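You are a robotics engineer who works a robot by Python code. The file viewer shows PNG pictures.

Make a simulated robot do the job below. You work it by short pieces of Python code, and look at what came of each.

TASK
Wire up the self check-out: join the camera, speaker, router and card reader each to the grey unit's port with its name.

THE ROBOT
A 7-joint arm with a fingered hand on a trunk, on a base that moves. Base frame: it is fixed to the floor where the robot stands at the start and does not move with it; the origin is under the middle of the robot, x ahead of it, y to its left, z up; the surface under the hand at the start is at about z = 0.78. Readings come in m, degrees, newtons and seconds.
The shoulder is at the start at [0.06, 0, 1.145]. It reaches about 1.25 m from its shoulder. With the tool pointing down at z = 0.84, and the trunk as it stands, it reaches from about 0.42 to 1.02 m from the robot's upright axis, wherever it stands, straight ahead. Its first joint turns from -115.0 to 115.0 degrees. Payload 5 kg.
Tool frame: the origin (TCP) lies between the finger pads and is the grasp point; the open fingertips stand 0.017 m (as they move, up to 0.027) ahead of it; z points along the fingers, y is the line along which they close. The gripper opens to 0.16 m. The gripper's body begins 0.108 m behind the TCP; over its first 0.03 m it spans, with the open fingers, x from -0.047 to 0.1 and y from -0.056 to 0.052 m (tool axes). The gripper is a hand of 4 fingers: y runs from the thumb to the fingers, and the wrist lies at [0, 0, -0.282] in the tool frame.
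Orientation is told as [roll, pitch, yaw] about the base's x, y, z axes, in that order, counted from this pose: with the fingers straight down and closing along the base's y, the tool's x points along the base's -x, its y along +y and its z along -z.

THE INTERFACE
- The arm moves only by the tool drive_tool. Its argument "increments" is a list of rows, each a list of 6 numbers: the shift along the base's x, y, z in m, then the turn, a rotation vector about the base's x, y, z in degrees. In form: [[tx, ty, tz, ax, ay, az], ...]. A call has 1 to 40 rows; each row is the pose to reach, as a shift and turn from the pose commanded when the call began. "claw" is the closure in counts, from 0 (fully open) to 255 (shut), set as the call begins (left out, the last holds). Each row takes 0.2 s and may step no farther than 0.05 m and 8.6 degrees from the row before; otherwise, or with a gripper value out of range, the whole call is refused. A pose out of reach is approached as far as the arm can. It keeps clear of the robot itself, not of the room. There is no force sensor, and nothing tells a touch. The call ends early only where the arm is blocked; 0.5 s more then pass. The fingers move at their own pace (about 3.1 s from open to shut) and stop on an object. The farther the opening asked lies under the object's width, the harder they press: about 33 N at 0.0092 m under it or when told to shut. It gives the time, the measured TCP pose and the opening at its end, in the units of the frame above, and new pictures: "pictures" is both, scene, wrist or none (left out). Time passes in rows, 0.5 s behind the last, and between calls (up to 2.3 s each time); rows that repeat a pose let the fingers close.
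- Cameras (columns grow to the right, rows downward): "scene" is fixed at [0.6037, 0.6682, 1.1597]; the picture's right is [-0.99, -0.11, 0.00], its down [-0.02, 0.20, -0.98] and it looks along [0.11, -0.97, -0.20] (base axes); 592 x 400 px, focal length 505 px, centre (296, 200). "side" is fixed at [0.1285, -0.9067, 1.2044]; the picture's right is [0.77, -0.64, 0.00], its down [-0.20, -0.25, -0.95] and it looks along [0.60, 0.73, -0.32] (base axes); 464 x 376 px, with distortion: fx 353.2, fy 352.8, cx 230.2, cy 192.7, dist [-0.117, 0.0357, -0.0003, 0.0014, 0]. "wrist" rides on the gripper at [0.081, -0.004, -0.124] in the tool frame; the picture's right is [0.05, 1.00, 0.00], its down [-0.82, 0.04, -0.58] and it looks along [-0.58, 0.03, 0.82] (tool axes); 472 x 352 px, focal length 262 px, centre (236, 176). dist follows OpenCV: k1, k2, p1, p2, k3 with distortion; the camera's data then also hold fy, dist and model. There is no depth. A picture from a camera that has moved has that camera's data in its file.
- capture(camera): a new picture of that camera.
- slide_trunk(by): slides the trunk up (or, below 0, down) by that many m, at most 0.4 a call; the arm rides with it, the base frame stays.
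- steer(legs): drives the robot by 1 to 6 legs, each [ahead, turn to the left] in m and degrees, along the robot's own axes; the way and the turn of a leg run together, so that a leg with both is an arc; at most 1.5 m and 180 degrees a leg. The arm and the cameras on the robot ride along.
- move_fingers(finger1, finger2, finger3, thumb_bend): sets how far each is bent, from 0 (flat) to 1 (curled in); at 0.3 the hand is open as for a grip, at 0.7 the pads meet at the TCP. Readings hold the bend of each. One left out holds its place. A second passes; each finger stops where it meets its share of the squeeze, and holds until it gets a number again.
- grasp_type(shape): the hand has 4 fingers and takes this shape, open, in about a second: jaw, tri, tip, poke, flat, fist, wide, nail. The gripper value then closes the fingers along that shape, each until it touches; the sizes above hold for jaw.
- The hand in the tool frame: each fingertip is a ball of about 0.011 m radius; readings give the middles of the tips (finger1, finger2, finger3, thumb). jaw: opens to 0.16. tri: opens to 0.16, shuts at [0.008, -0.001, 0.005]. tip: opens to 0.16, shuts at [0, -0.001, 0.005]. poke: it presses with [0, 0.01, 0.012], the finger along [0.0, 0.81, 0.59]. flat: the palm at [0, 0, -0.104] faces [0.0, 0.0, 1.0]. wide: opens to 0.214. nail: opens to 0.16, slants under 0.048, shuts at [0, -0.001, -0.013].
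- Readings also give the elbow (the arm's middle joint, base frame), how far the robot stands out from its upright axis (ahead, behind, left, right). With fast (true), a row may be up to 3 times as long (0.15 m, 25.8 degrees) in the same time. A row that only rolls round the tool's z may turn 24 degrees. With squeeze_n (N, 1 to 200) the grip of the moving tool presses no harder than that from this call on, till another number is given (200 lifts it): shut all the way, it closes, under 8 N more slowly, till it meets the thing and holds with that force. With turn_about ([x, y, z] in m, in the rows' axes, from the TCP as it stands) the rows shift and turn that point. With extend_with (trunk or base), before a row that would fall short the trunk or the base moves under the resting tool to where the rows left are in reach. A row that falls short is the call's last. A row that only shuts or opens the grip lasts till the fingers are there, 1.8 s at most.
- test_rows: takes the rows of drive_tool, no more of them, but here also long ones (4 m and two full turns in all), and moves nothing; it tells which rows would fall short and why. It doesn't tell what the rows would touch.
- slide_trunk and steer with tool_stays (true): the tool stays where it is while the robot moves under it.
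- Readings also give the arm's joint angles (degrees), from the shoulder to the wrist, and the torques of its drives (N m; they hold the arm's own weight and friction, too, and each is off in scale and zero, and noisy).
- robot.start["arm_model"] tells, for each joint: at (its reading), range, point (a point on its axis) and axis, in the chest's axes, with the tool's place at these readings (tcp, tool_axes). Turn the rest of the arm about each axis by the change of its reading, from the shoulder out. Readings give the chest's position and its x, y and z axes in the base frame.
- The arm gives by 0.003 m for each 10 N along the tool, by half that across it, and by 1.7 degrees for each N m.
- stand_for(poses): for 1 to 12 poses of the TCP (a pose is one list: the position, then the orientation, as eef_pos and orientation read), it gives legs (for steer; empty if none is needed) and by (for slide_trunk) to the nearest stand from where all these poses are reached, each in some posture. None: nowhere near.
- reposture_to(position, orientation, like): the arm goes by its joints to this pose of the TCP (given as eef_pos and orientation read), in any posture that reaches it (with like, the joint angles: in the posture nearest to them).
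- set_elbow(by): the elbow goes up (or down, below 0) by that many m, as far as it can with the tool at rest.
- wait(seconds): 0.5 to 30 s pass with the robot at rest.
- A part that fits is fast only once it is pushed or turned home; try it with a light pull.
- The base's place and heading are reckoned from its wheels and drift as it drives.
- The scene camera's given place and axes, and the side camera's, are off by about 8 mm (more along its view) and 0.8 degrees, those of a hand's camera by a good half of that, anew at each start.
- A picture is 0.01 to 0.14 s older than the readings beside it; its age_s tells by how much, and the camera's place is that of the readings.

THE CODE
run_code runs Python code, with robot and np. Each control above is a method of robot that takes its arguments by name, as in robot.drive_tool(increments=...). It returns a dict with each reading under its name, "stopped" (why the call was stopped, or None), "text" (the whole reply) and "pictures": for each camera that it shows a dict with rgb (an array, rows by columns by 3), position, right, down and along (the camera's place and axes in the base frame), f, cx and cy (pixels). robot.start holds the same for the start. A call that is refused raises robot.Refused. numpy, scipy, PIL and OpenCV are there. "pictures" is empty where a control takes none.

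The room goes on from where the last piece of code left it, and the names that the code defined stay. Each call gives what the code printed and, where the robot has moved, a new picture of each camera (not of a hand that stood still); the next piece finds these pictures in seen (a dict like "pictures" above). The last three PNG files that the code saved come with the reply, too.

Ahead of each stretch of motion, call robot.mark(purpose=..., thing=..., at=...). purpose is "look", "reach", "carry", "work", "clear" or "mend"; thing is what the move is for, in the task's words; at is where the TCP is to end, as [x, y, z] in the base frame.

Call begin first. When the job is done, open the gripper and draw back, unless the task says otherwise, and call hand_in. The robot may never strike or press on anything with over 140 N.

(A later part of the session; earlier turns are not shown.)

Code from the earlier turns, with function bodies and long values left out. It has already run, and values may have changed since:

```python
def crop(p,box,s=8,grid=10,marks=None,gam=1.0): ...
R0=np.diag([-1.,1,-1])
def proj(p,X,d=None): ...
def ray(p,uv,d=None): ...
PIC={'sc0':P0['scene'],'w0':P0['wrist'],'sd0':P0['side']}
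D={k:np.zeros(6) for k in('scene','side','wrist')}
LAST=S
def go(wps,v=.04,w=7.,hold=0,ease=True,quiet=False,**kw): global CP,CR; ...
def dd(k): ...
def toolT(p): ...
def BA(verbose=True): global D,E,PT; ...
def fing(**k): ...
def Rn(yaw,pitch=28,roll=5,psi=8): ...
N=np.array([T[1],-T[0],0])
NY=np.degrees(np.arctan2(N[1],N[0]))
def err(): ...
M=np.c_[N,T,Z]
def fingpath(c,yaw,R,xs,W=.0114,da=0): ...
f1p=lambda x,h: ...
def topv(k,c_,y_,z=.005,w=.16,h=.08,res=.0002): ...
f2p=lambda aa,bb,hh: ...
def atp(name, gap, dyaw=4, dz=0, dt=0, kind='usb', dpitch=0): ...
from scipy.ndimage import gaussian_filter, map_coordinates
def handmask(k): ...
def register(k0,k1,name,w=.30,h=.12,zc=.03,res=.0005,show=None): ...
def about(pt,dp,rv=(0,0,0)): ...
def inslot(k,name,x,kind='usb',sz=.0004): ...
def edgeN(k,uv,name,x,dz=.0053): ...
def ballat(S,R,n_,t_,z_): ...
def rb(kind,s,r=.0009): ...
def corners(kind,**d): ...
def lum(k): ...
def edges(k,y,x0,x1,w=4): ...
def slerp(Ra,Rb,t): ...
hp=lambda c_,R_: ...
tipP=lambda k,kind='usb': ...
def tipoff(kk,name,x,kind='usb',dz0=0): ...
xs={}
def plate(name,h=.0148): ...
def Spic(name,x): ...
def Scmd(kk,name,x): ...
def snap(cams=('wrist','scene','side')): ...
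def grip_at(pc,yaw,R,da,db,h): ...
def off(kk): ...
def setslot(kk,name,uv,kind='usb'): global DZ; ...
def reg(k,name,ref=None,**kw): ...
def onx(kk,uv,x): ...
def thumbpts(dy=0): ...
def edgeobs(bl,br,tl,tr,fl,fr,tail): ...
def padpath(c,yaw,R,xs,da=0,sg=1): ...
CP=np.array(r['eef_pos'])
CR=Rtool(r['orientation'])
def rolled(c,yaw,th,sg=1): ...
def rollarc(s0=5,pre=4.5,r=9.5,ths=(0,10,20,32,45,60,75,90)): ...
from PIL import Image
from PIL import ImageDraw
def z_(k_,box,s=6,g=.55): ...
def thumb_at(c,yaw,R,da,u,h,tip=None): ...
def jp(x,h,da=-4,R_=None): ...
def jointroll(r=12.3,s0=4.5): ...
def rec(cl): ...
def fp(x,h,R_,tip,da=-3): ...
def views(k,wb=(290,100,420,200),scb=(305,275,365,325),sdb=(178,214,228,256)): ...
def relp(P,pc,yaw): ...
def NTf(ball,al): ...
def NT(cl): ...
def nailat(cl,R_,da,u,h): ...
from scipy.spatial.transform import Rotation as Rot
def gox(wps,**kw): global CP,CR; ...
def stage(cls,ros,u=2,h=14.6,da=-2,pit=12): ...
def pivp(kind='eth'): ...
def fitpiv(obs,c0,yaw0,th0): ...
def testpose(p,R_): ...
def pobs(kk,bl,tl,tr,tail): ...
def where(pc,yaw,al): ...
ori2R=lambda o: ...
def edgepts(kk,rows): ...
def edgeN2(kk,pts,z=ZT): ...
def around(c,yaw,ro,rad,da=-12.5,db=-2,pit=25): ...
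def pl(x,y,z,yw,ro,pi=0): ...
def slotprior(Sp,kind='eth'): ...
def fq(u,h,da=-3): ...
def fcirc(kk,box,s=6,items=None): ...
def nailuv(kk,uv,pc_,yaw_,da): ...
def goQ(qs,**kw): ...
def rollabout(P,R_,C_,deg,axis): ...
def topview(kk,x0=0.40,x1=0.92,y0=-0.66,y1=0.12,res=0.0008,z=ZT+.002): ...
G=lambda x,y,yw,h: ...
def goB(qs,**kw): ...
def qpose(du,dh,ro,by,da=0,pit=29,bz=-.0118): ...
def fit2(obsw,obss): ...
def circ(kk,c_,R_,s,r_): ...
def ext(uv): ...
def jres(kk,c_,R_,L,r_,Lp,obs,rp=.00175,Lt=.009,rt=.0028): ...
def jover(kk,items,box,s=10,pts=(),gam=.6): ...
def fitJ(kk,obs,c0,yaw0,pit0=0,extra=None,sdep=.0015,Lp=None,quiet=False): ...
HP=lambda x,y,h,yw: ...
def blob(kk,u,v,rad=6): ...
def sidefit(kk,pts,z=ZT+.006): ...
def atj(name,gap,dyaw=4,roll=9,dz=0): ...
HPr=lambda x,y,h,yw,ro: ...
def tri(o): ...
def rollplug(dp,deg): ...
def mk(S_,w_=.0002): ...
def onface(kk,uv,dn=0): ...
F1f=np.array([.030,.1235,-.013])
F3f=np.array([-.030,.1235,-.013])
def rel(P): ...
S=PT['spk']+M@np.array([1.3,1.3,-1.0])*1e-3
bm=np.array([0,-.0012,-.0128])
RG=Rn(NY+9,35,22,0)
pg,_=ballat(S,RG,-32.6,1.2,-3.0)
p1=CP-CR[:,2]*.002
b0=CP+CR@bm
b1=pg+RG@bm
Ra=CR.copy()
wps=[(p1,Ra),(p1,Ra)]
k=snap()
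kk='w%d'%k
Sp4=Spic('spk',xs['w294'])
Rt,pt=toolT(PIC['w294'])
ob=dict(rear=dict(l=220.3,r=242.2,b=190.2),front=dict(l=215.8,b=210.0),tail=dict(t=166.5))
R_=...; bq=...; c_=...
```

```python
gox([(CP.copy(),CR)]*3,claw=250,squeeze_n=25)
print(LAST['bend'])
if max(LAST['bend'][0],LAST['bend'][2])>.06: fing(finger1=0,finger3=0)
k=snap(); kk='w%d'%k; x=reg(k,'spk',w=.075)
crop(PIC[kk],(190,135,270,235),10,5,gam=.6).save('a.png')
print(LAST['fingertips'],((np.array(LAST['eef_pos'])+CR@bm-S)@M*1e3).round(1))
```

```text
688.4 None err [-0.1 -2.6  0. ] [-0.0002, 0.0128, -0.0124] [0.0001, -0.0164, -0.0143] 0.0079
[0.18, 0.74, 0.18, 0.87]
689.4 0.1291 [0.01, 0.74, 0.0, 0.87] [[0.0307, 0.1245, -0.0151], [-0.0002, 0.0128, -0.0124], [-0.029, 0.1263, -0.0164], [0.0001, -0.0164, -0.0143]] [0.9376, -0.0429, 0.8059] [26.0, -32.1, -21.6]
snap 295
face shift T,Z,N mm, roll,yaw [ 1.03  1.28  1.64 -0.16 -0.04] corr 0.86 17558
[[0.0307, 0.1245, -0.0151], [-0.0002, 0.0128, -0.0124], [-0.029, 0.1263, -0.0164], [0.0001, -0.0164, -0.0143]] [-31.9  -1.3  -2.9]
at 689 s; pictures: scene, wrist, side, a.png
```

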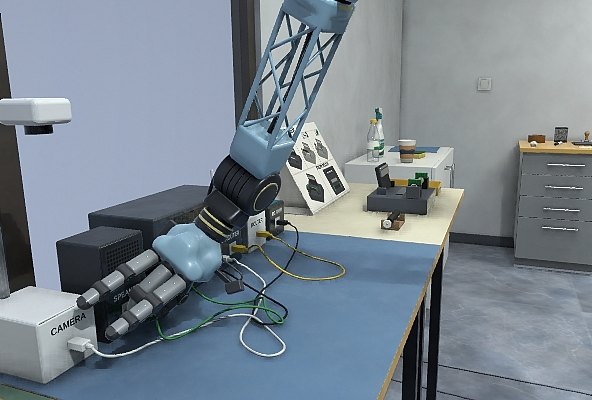

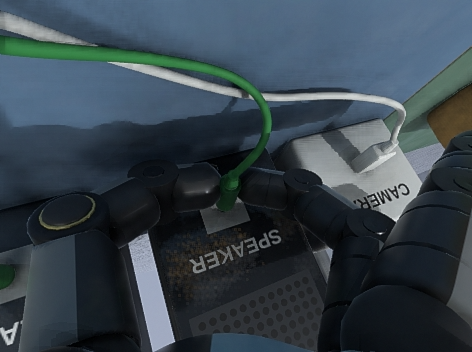

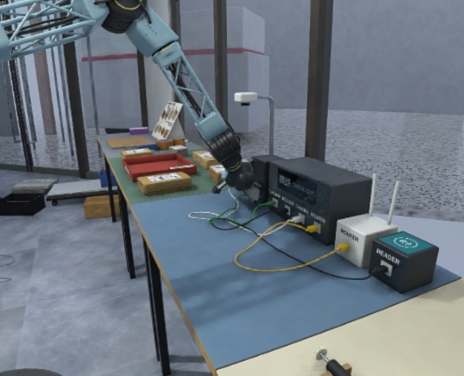

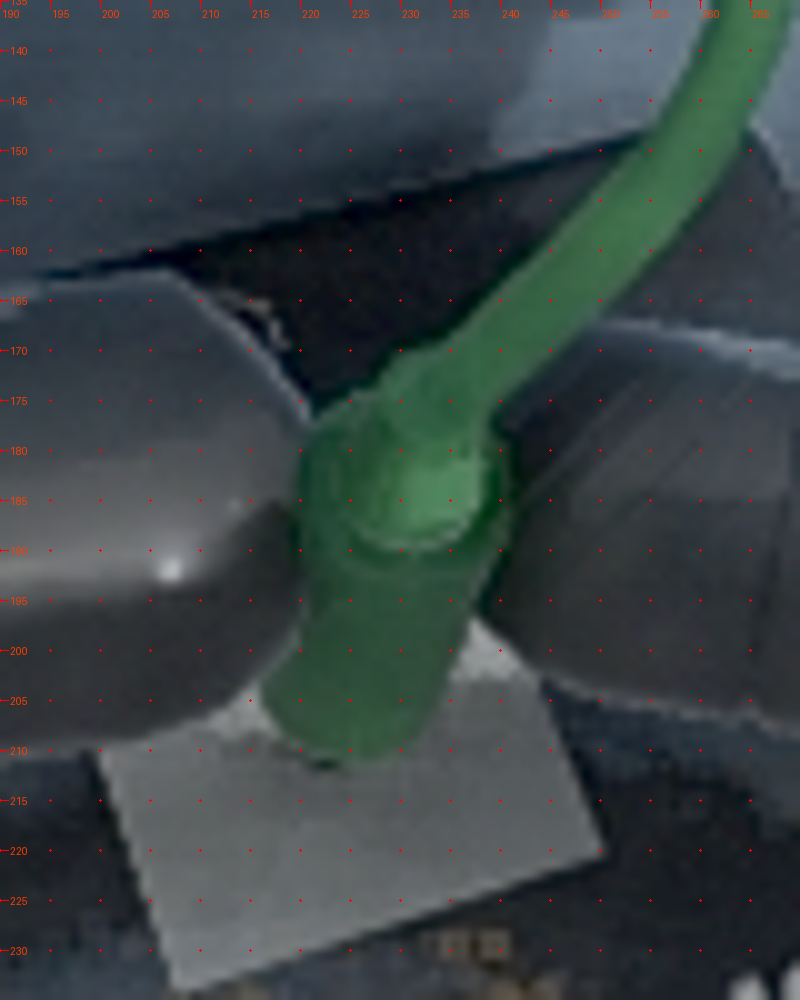

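```python
Sp5=Spic('spk',xs['w295']); Rt,pt=toolT(PIC['w295'])
print(proj(PIC['w295'],Sp5,dd('w295')))
ob=dict(rear=dict(l=219.6,r=241.0,b=193.0),front=dict(l=215.8,b=211.7),tail=dict(t=169.5))
for dn in (-1.5,0):
    cam_,v=ray(PIC['w295'],(222.9,208.2),D['wrist']); X=cam_+v*((Sp5+N*dn*1e-3-cam_)@N)/(v@N)
    c_,R_,_=fitJ('w295',ob,X-N*.027,NY+2,-5,extra=mk(X,.0003),sdep=.01,Lp=.0128)
    bq=pt+Rt@bm
    print('centre',((c_-X)@M*1e3).round(1),(R_[:,0]@M).round(3),'ball',((bq-X)@M*1e3).round(1),'ball in plug',((bq-c_)@R_*1e3).round(1), 'X-S',((X-Sp5)@M*1e3).round(1))
jover('w295',[(c_,R_)],(195,150,265,235),11,pts=[Sp5,bq]).save('a.png')
print(LAST['joint torques'])
```

```text
[223.225  208.6459]
[  0.937   -0.0481   0.8174 -15.7681  -5.7819   0.0128] sd [1.2 0.1 0.3 0.6 0.6 0.1] [ 0.7 -0.7 -0.5 -0.4 -0.6  0.6  0.4  0.   0.2  0.7]
centre [-23.4  -0.1  -2.1] [0.995 0.005 0.101] ball [-31.8  -0.3  -4.1] ball in plug [-8.6 -0.2 -1.1] X-S [-1.5 -0.5 -0. ]
[  0.9385  -0.0482   0.817  -15.9548  -6.0072   0.0128] sd [1.2 0.1 0.3 0.6 0.6 0.1] [ 1.  -1.1 -0.8 -0.2 -0.7  0.9  0.4  0.   0.   0.9]
centre [-23.5  -0.   -2.2] [0.995 0.002 0.105] ball [-33.3  -0.7  -3.8] ball in plug [-9.9 -0.6 -0.5] X-S [ 0.  -0.1 -0.4]
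[-0.3, -50.49, -11.28, -11.85, 0.7, -1.6, -0.38]
at 689 s; pictures: a.png
```

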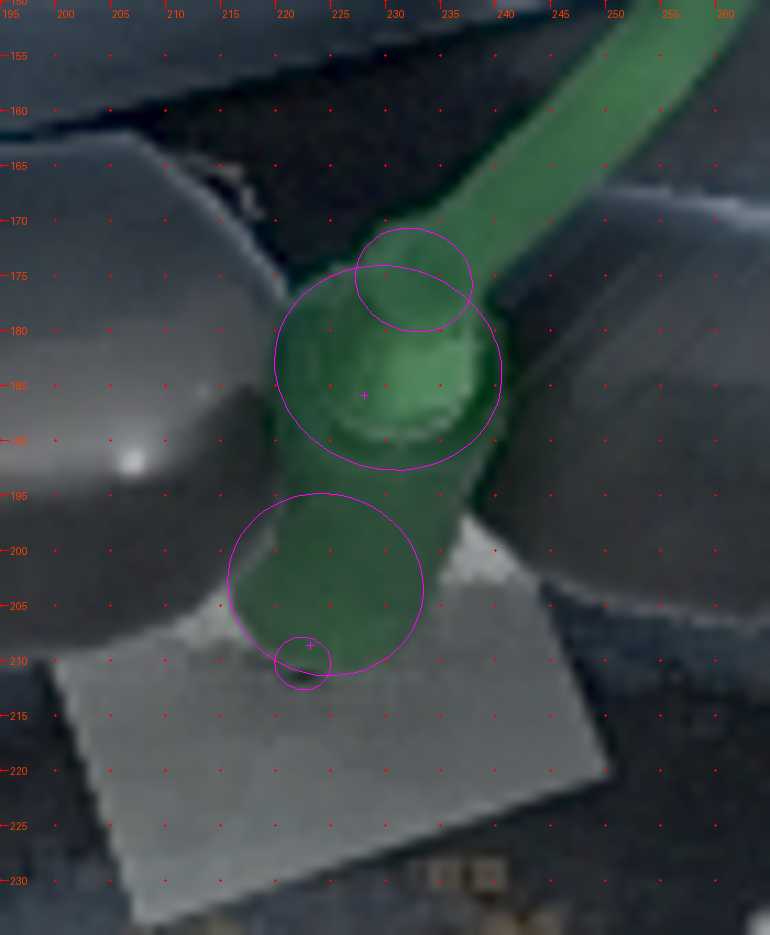

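```python
ph=CP+CR@bm+M@np.array([32,.3,3.4])*1e-3
w1=about(ph,(.8,0,0),(0,5,1.5))
w2=about(ph,(11.5,0,0),(0,5,1.5))
print(((w2[0]+w2[1]@bm-S)@M*1e3).round(1),[rel(w2[0]+w2[1]@q) for q in (F1f,F3f)])
robot.mark(purpose='work',thing='green plug into the speaker',at=[float(v) for v in w2[0]])
go([w1,w2],v=.0022,w=1.8,hold=1)
k=snap(); kk='w%d'%k; x=reg(k,'spk',w=.075)
crop(PIC[kk],(190,135,270,235),10,5,gam=.6).save('a.png')
print(LAST['fingertips'],((np.array(LAST['eef_pos'])+CR@bm-S)@M*1e3).round(1))
```

```text
[-21.3   0.4  -0.2] [array([-64., 117.,  34.]), array([-10., 113.,  61.])]
{'t': 691.7, 'stopped': None, 'eef_pos': [0.9429, -0.0449, 0.8079], 'orientation': [25.9, -27.4, -20.2], 'gripper_width': 0.131, 'bend': [0.0, 0.74, 0.01, 0.87], 'fingertips': [[0.0295, 0.1259, -0.0161], [-0.0002, 0.0128, -0.0124], [-0.029, 0.1263, -0.0164], [0.0001, -0.0164, -0.0143]], 'joint angles': [-1.7, 67.2, -16.6, 84.2, -78.0, -31.5, 9.9], 'joint torques': [2.78, -56.54, -12.97, -16.73, 1.94, -0.1, -0.57]}
rows 11 err mm [-4.5 -1.1 -0.2] deg [ 0.02 -0.28 -0.1 ]
snap 296
face shift T,Z,N mm, roll,yaw [ 0.95  0.56  1.25 -0.14  0.06] corr 0.78 16701
[[0.0295, 0.1259, -0.0161], [-0.0002, 0.0128, -0.0124], [-0.029, 0.1263, -0.0164], [0.0001, -0.0164, -0.0143]] [-25.3  -1.9  -0.4]
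at 692 s; pictures: scene, wrist, side, a.png
```

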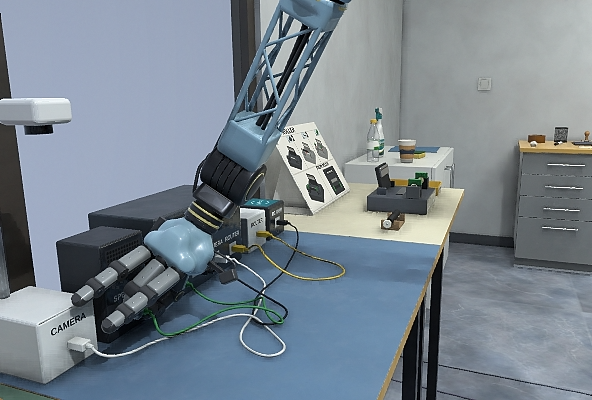

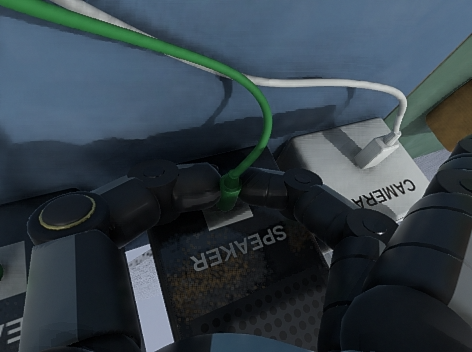

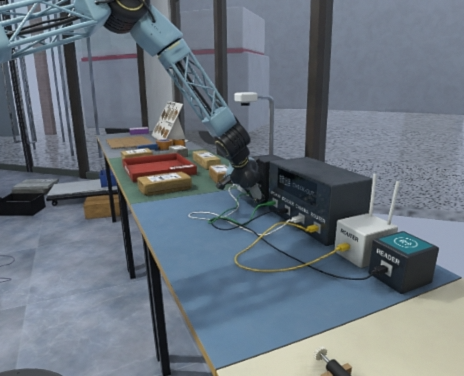

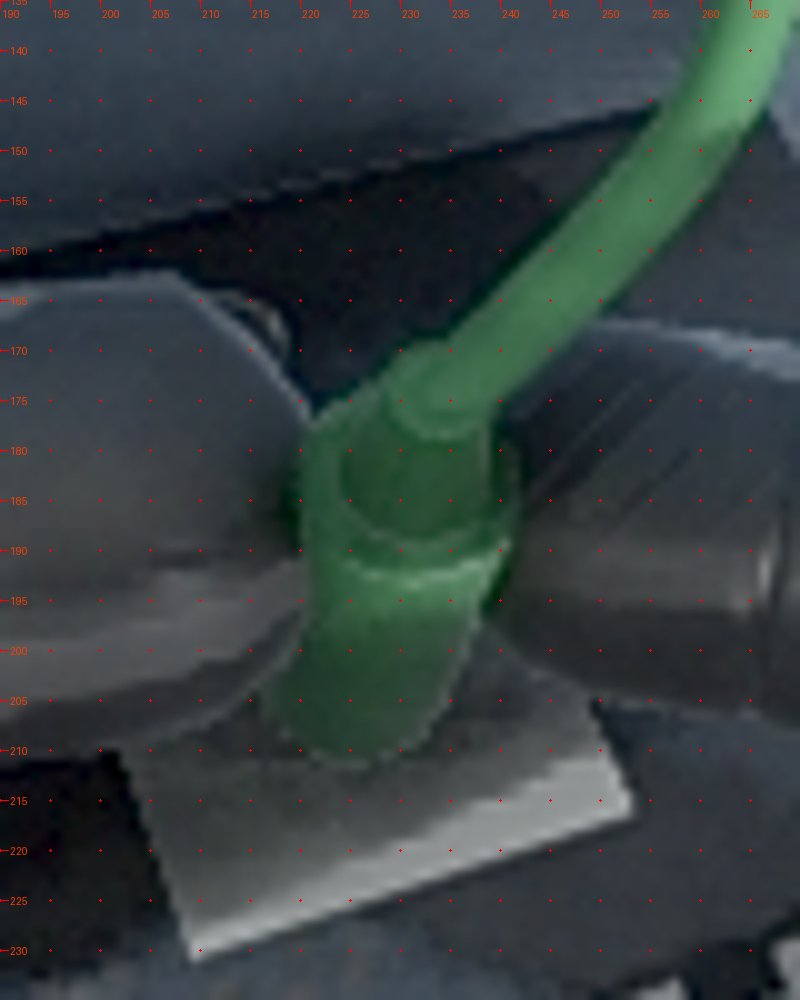

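```python
RH=CR.copy()
w=ballat(S,RH,-15.3,.6,-.2)
robot.mark(purpose='work',thing='green plug into the speaker',at=[float(v) for v in w[0]])
go([w],v=.0018,hold=2)
k=snap(); kk='w%d'%k; x=reg(k,'spk',w=.075)
crop(PIC[kk],(190,135,270,235),10,5,gam=.6).save('a.png')
crop(PIC['sc%d'%k],(60,270,170,345),9,10,gam=.7).save('b.png')
print(LAST['fingertips'],((np.array(LAST['eef_pos'])+CR@bm-S)@M*1e3).round(1))
```

```text
{'t': 693.2, 'stopped': None, 'eef_pos': [0.9478, -0.0446, 0.8092], 'orientation': [25.8, -27.6, -20.2], 'gripper_width': 0.131, 'bend': [0.0, 0.74, 0.01, 0.87], 'fingertips': [[0.0295, 0.1259, -0.0161], [-0.0002, 0.0128, -0.0124], [-0.029, 0.1263, -0.0164], [0.0001, -0.0164, -0.0143]], 'joint angles': [-1.7, 67.5, -16.7, 83.3, -78.7, -31.4, 10.9], 'joint torques': [3.0, -58.18, -13.19, -20.36, 2.24, -0.32, -0.38]}
rows 7 err mm [-5.4  0.6  1.1] deg [-0.13 -0.44 -0.15]
snap 297
face shift T,Z,N mm, roll,yaw [ 0.61  0.64  1.52 -0.23 -0.02] corr 0.8 15999
[[0.0295, 0.1259, -0.0161], [-0.0002, 0.0128, -0.0124], [-0.029, 0.1263, -0.0164], [0.0001, -0.0164, -0.0143]] [-20.7  -0.3   0.9]
at 693 s; pictures: scene, wrist, side, a.png, b.png
```

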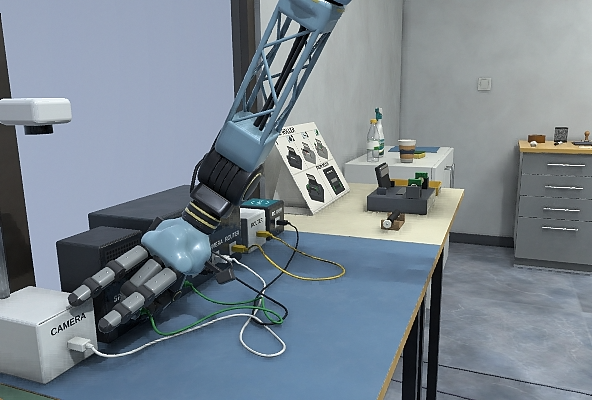

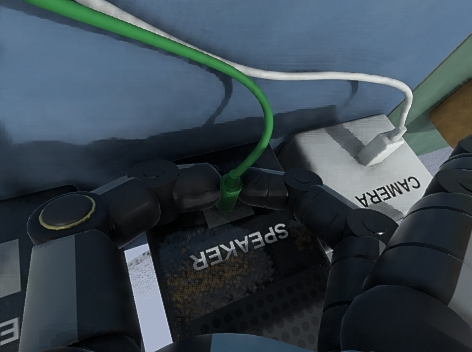

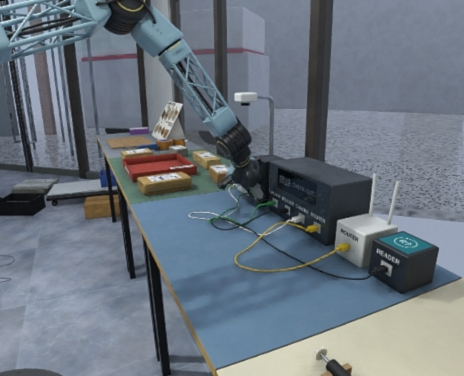

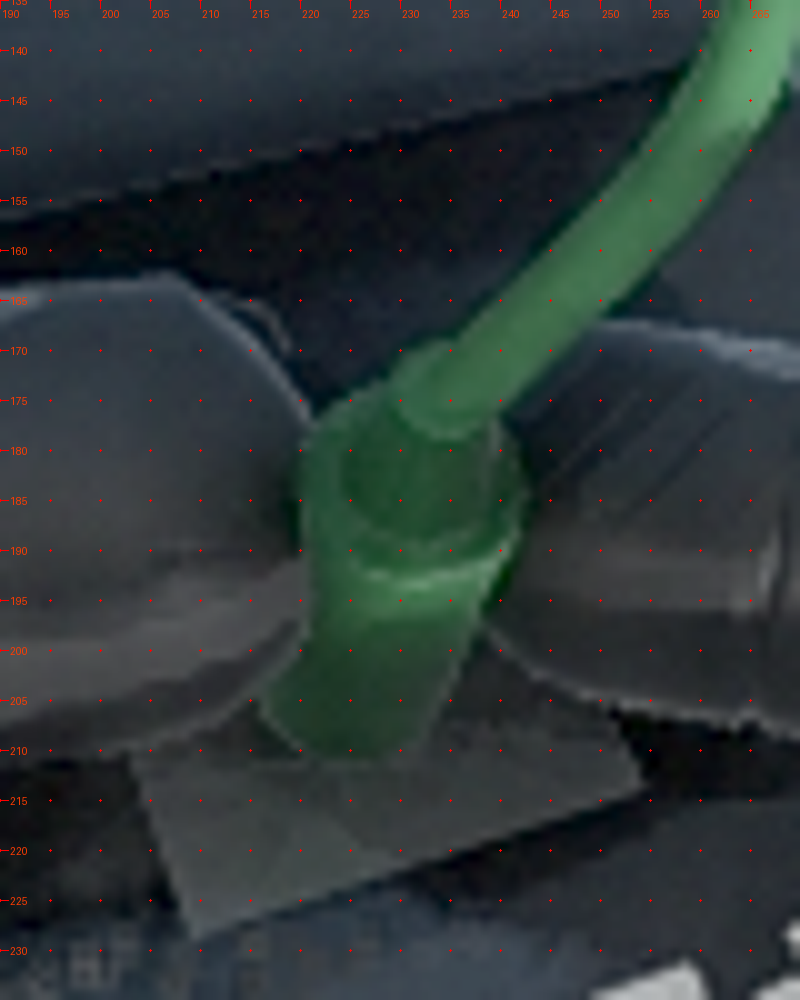

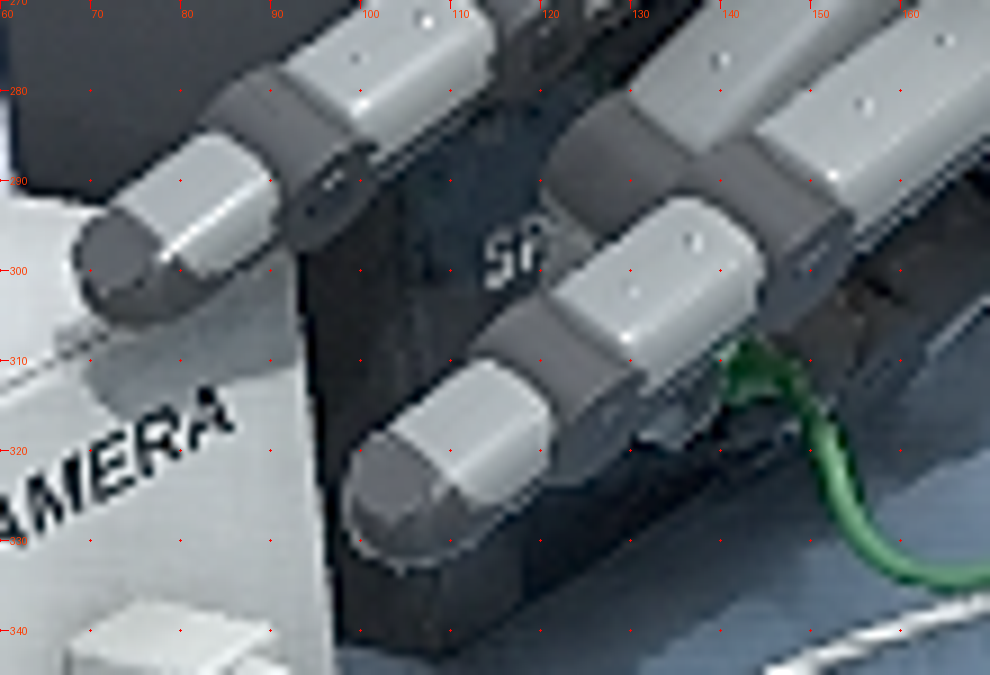

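```python
def rd(): return ((np.array(LAST['eef_pos'])+CR@bm-S)@M*1e3).round(1)
w=ballat(S,RH,-12.8,.6,-.2)
robot.mark(purpose='work',thing='green plug into the speaker',at=[float(v) for v in w[0]])
go([w],v=.0015,hold=1,quiet=True); print('press',rd(),LAST['joint torques'])
k=snap(('wrist',)); x=reg(k,'spk',w=.075); ka='w%d'%k
crop(PIC[ka],(190,150,270,235),10,5,gam=.6).save('a.png')
```

```text
press [-17.9   0.2  -1.2] [4.49, -60.22, -14.9, -23.1, 2.91, 0.17, -0.55]
snap 298
face shift T,Z,N mm, roll,yaw [ 1.51  0.37  0.59 -0.13 -0.09] corr 0.81 16190
at 694 s; pictures: scene, wrist, side, a.png
```

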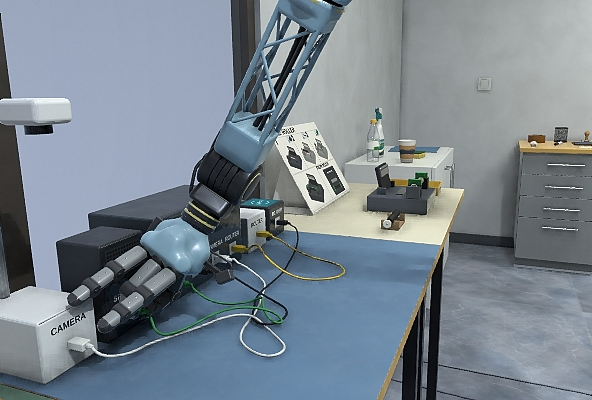

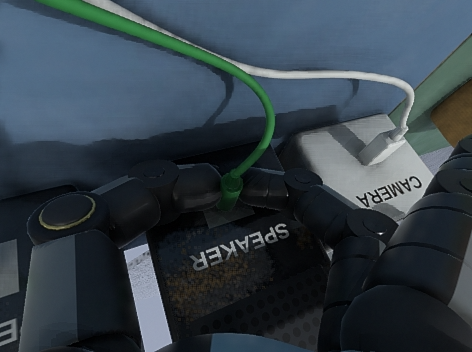

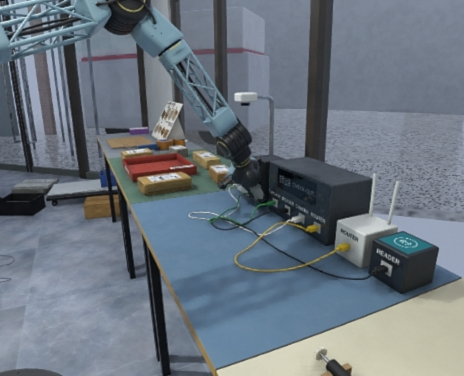

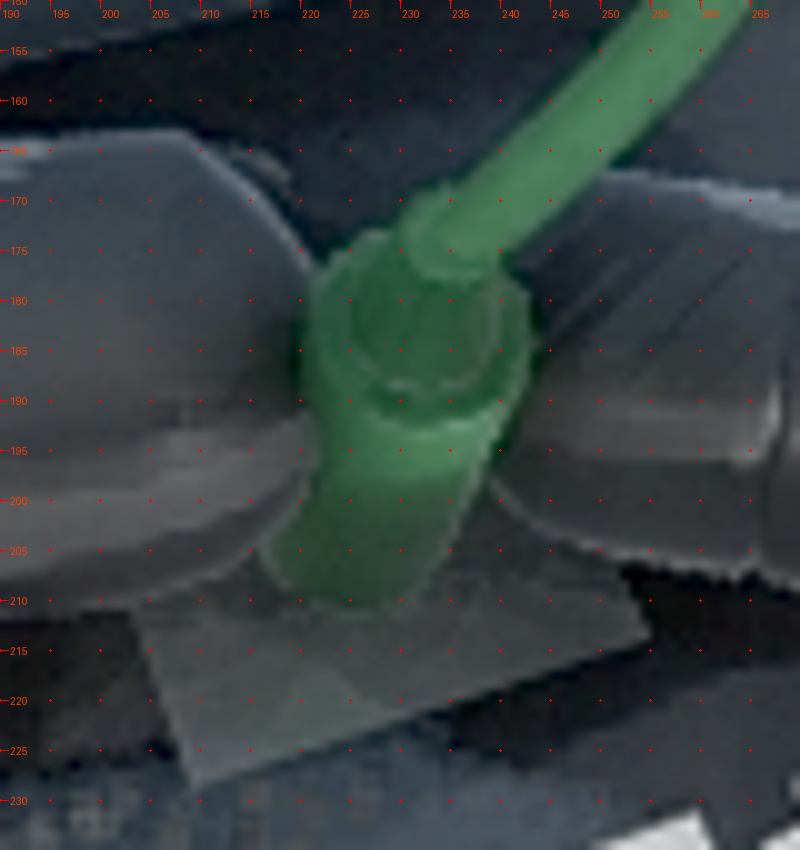

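```python
w=ballat(S,RH,-25.0,.4,-.2)
robot.mark(purpose='work',thing='light pull on the green plug at the speaker',at=[float(v) for v in w[0]])
go([w],v=.003,hold=1,quiet=True); print('pull',rd(),LAST['joint torques'])
k=snap(('wrist',)); x=reg(k,'spk',w=.075); kb='w%d'%k
crop(PIC[kb],(190,150,270,235),10,5,gam=.6).save('a.png')
for q in (ka,kb):
    Sq=Spic('spk',xs[q]); Rt,pt=toolT(PIC[q]); print(q,((pt+Rt@bm-Sq)@M*1e3).round(1),proj(PIC[q],Sq,dd(q)))
```

```text
pull [-20.7  -2.    1. ] [-0.13, -47.44, -9.65, -6.83, -0.52, -1.86, -0.4]
snap 299
face shift T,Z,N mm, roll,yaw [ 2.11 -0.1   1.68 -0.07 -0.04] corr 0.81 16187
w298 [-19.5  -0.7  -1.9] [225.3933 201.7929]
w299 [-22.1  -1.6  -0.6] [225.348  201.2499]
at 695 s; pictures: scene, wrist, side, a.png
```

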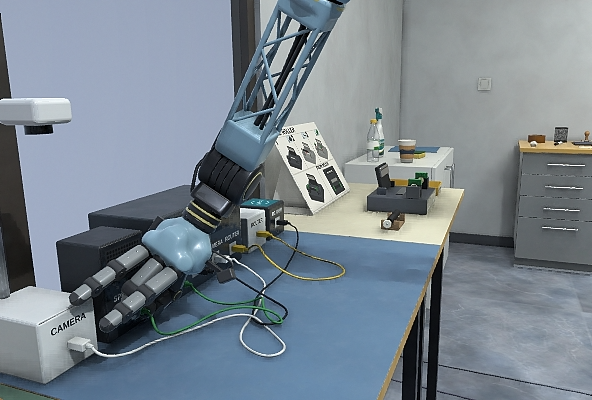

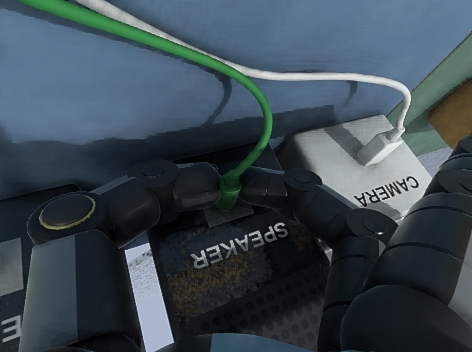

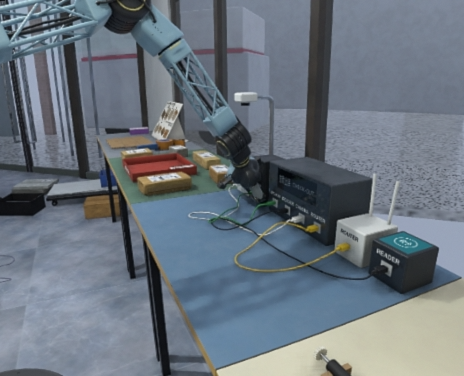

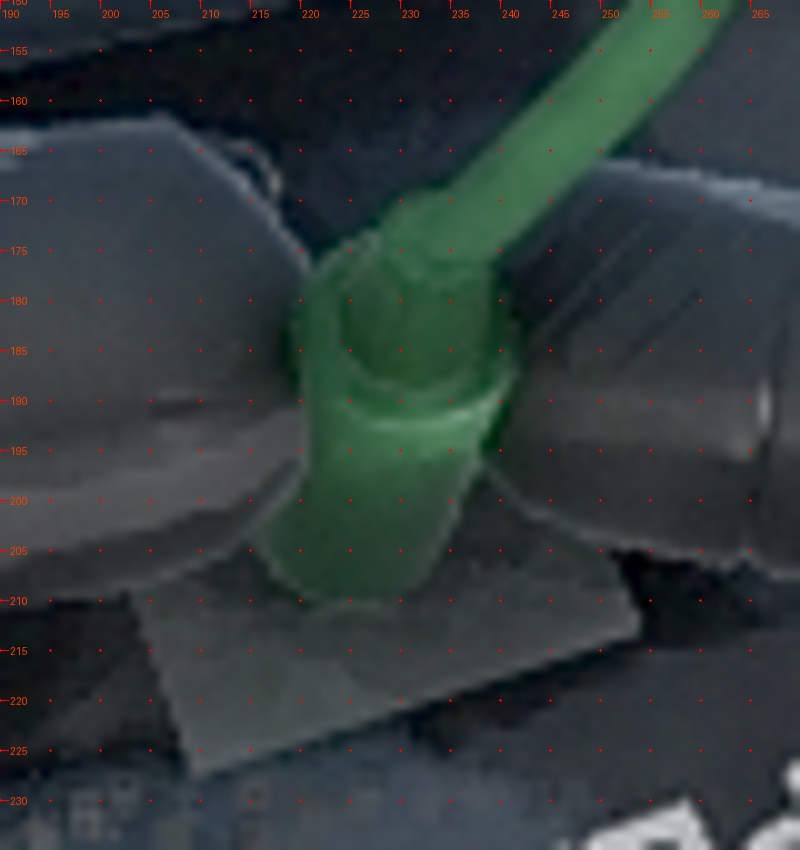

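```python
RF=Rn(NY,14,4,0)
wf=ballat(S,RF,-185,-110,175)
testpose(*wf)
robot.mark(purpose='clear',thing='green plug at the speaker',at=[float(v) for v in wf[0]])
go([ballat(S,RH,-20.0,.6,-.2)],v=.003,ease=False,quiet=True)
w0=(CP.copy(),RH)
gox([w0,w0,w0]+[ballat(S,RH,*q) for q in ((-21.5,-.8,3),(-26,-4.5,12),(-34,-10,26),(-46,-16,44),(-60,-22,60))],claw=218)
k=snap(('wrist',)); crop(PIC['w%d'%k],(130,100,400,280),4,20,gam=.6).save('a.png')
go([wf],v=.035,w=6,claw=0,squeeze_n=200)
k=snap()
Image.fromarray(PIC['w%d'%k]['rgb']).resize((1416,1056),Image.BICUBIC).save('b.png')
crop(PIC['sc%d'%k],(40,200,360,380),4,0,gam=.75).save('c.png')
```

```text
every row is in reach
fingertips at the last pose, as now bent (base frame): [[0.758, 0.02, 0.997], [0.756, -0.097, 0.993], [0.814, 0.003, 1.012], [0.747, -0.125, 0.994]]
699.3 None err [-0.3 -1.8 -0.2] [0.0, 0.0233, -0.0113] [0.0002, -0.0239, -0.0135] 0.0243
snap 300
{'t': 701.4, 'stopped': None, 'eef_pos': [0.7565, -0.1094, 0.9795], 'orientation': [3.9, -14.4, -17.2], 'gripper_width': 0.1484, 'bend': [0.0, 0.31, 0.01, 0.34], 'fingertips': [[0.0303, 0.1252, -0.0156], [-0.0009, 0.0888, 0.0064], [-0.0301, 0.1254, -0.0157], [-0.0003, -0.0866, 0.0048]], 'joint angles': [-20.4, 45.3, -40.3, 108.3, -118.2, -33.1, 46.9], 'joint torques': [-0.65, -39.38, -13.88, -11.07, 0.25, -0.38, -0.53]}
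rows 8 err mm [ 0.4 -1.5 -1.3] deg [-0.33 -0.35 -0.18]
snap 301
at 702 s; pictures: scene, wrist, side, a.png, b.png, c.png
```

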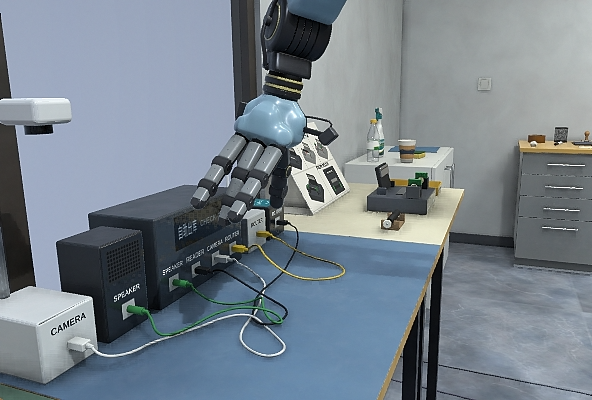

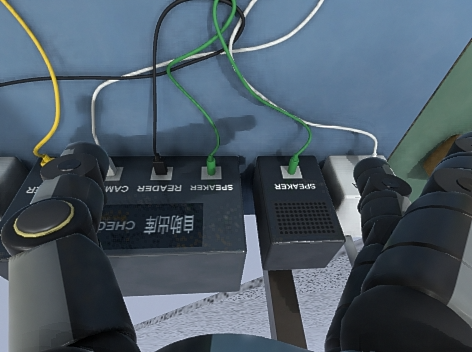

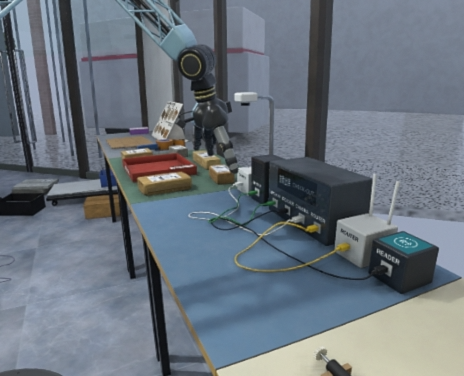

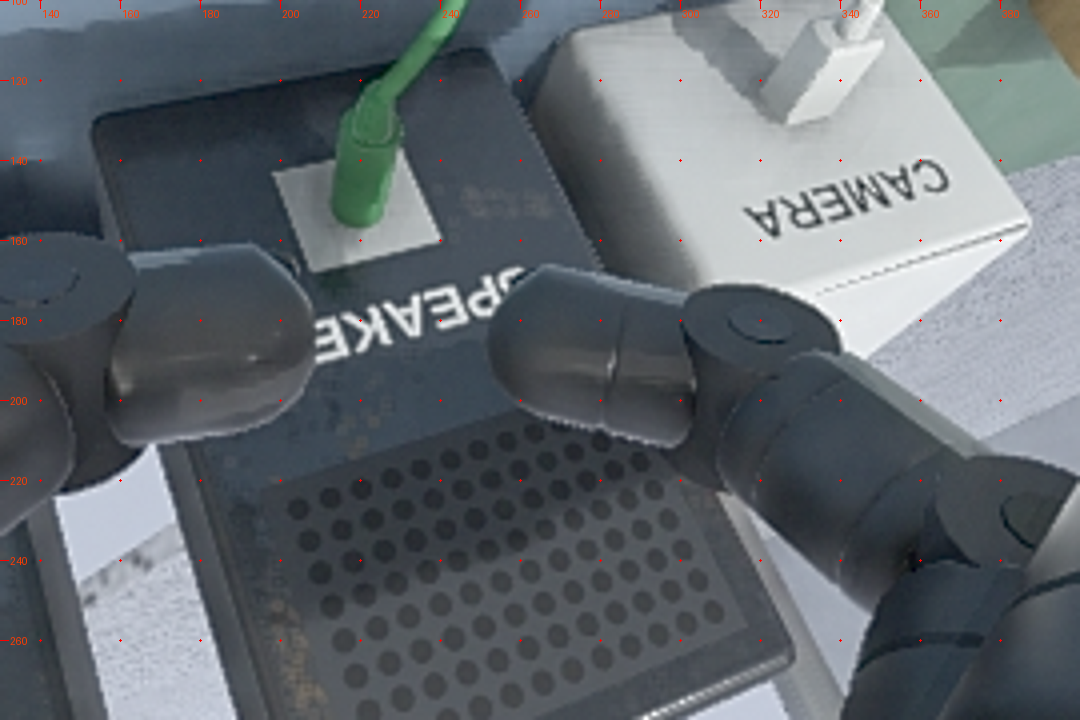

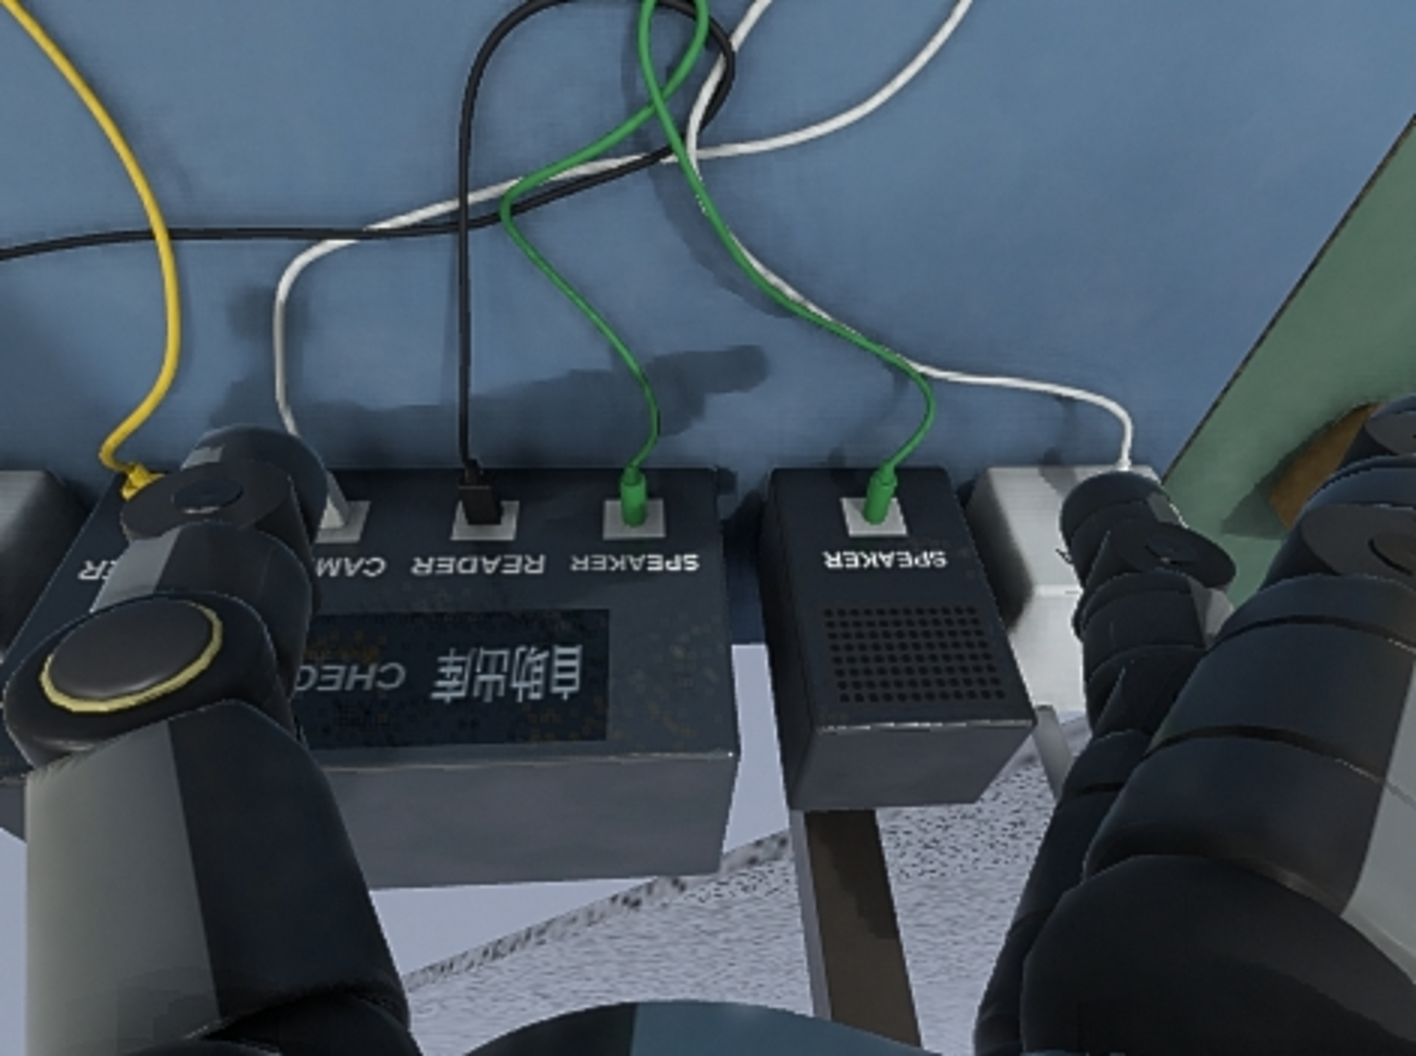

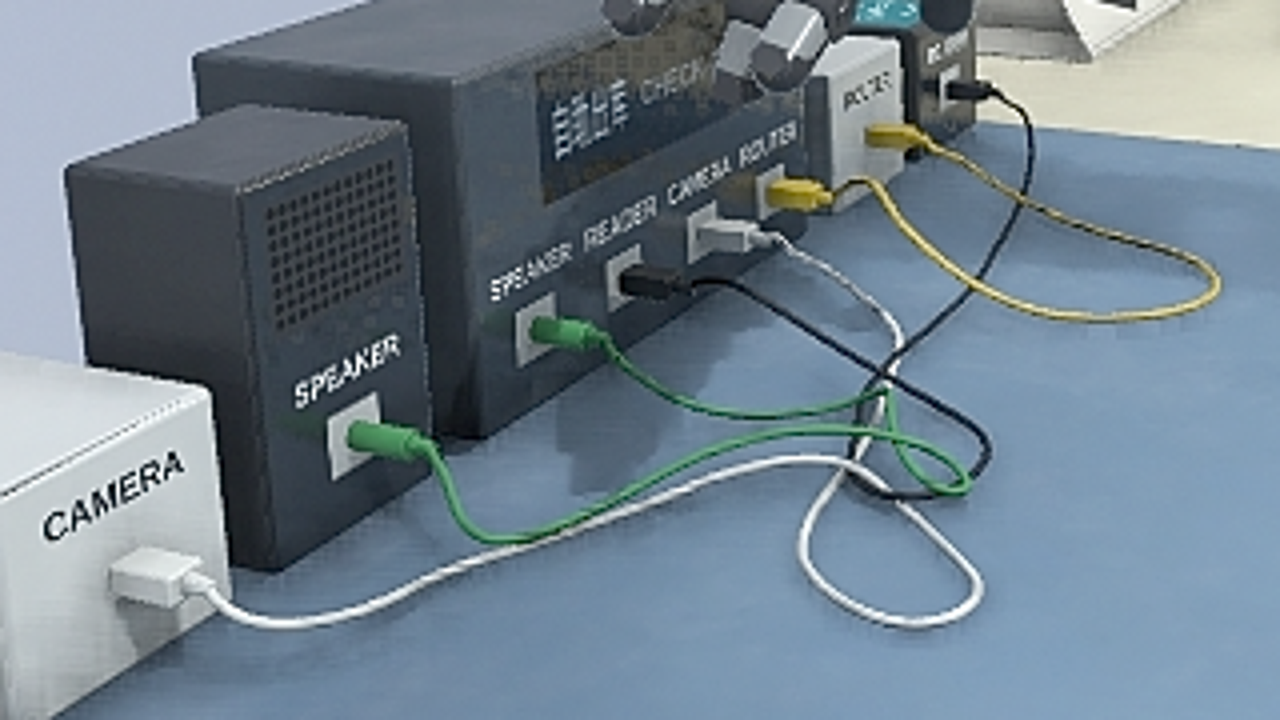

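```python
sc=PIC['sc%d'%k]; sd=PIC['sd%d'%k]
names=['cam','spk','Uspk','Urdr','Ucam','Urtr','rtr','rdr']
im=Image.new('RGB',(352*4,264*4))
for i,nm in enumerate(names):
    for j,(p_,kk_) in enumerate(((sc,'sc%d'%k),(sd,'sd%d'%k))):
        u,v=proj(p_,PT[nm]-N*.012,dd(kk_)); u=int(u);v=int(v)
        q=crop(p_,(u-22,v-17,u+22,v+16),8,0,gam=.7); ImageDraw.Draw(q).text((4,4),nm,fill=(255,0,0))
        im.paste(q,(352*(i%4),264*(i//4+2*j)))
im.save('a.png')
st=robot.start['pictures']
im=Image.new('RGB',(592*2,400+376))
im.paste(Image.fromarray(st['scene']['rgb']),(0,0));im.paste(Image.fromarray(sc['rgb']),(592,0))
if 'side' in st: im.paste(Image.fromarray(st['side']['rgb']),(0,400))
im.paste(Image.fromarray(sd['rgb']),(592,400)); im.save('b.png')
d1=np.abs(gaussian_filter(st['scene']['rgb'].astype(float).mean(2),1)-gaussian_filter(sc['rgb'].astype(float).mean(2),1))
im=Image.new('L',(592+464,400)); im.paste(Image.fromarray(np.clip(d1*4,0,255).astype(np.uint8)),(0,0))
if 'side' in st:
    d2=np.abs(gaussian_filter(st['side']['rgb'].astype(float).mean(2),1)-gaussian_filter(sd['rgb'].astype(float).mean(2),1))
    im.paste(Image.fromarray(np.clip(d2*4,0,255).astype(np.uint8)),(592,0))
im.resize((1584,600)).save('c.png')
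```

```text
at 702 s; pictures: a.png, b.png, c.png
```

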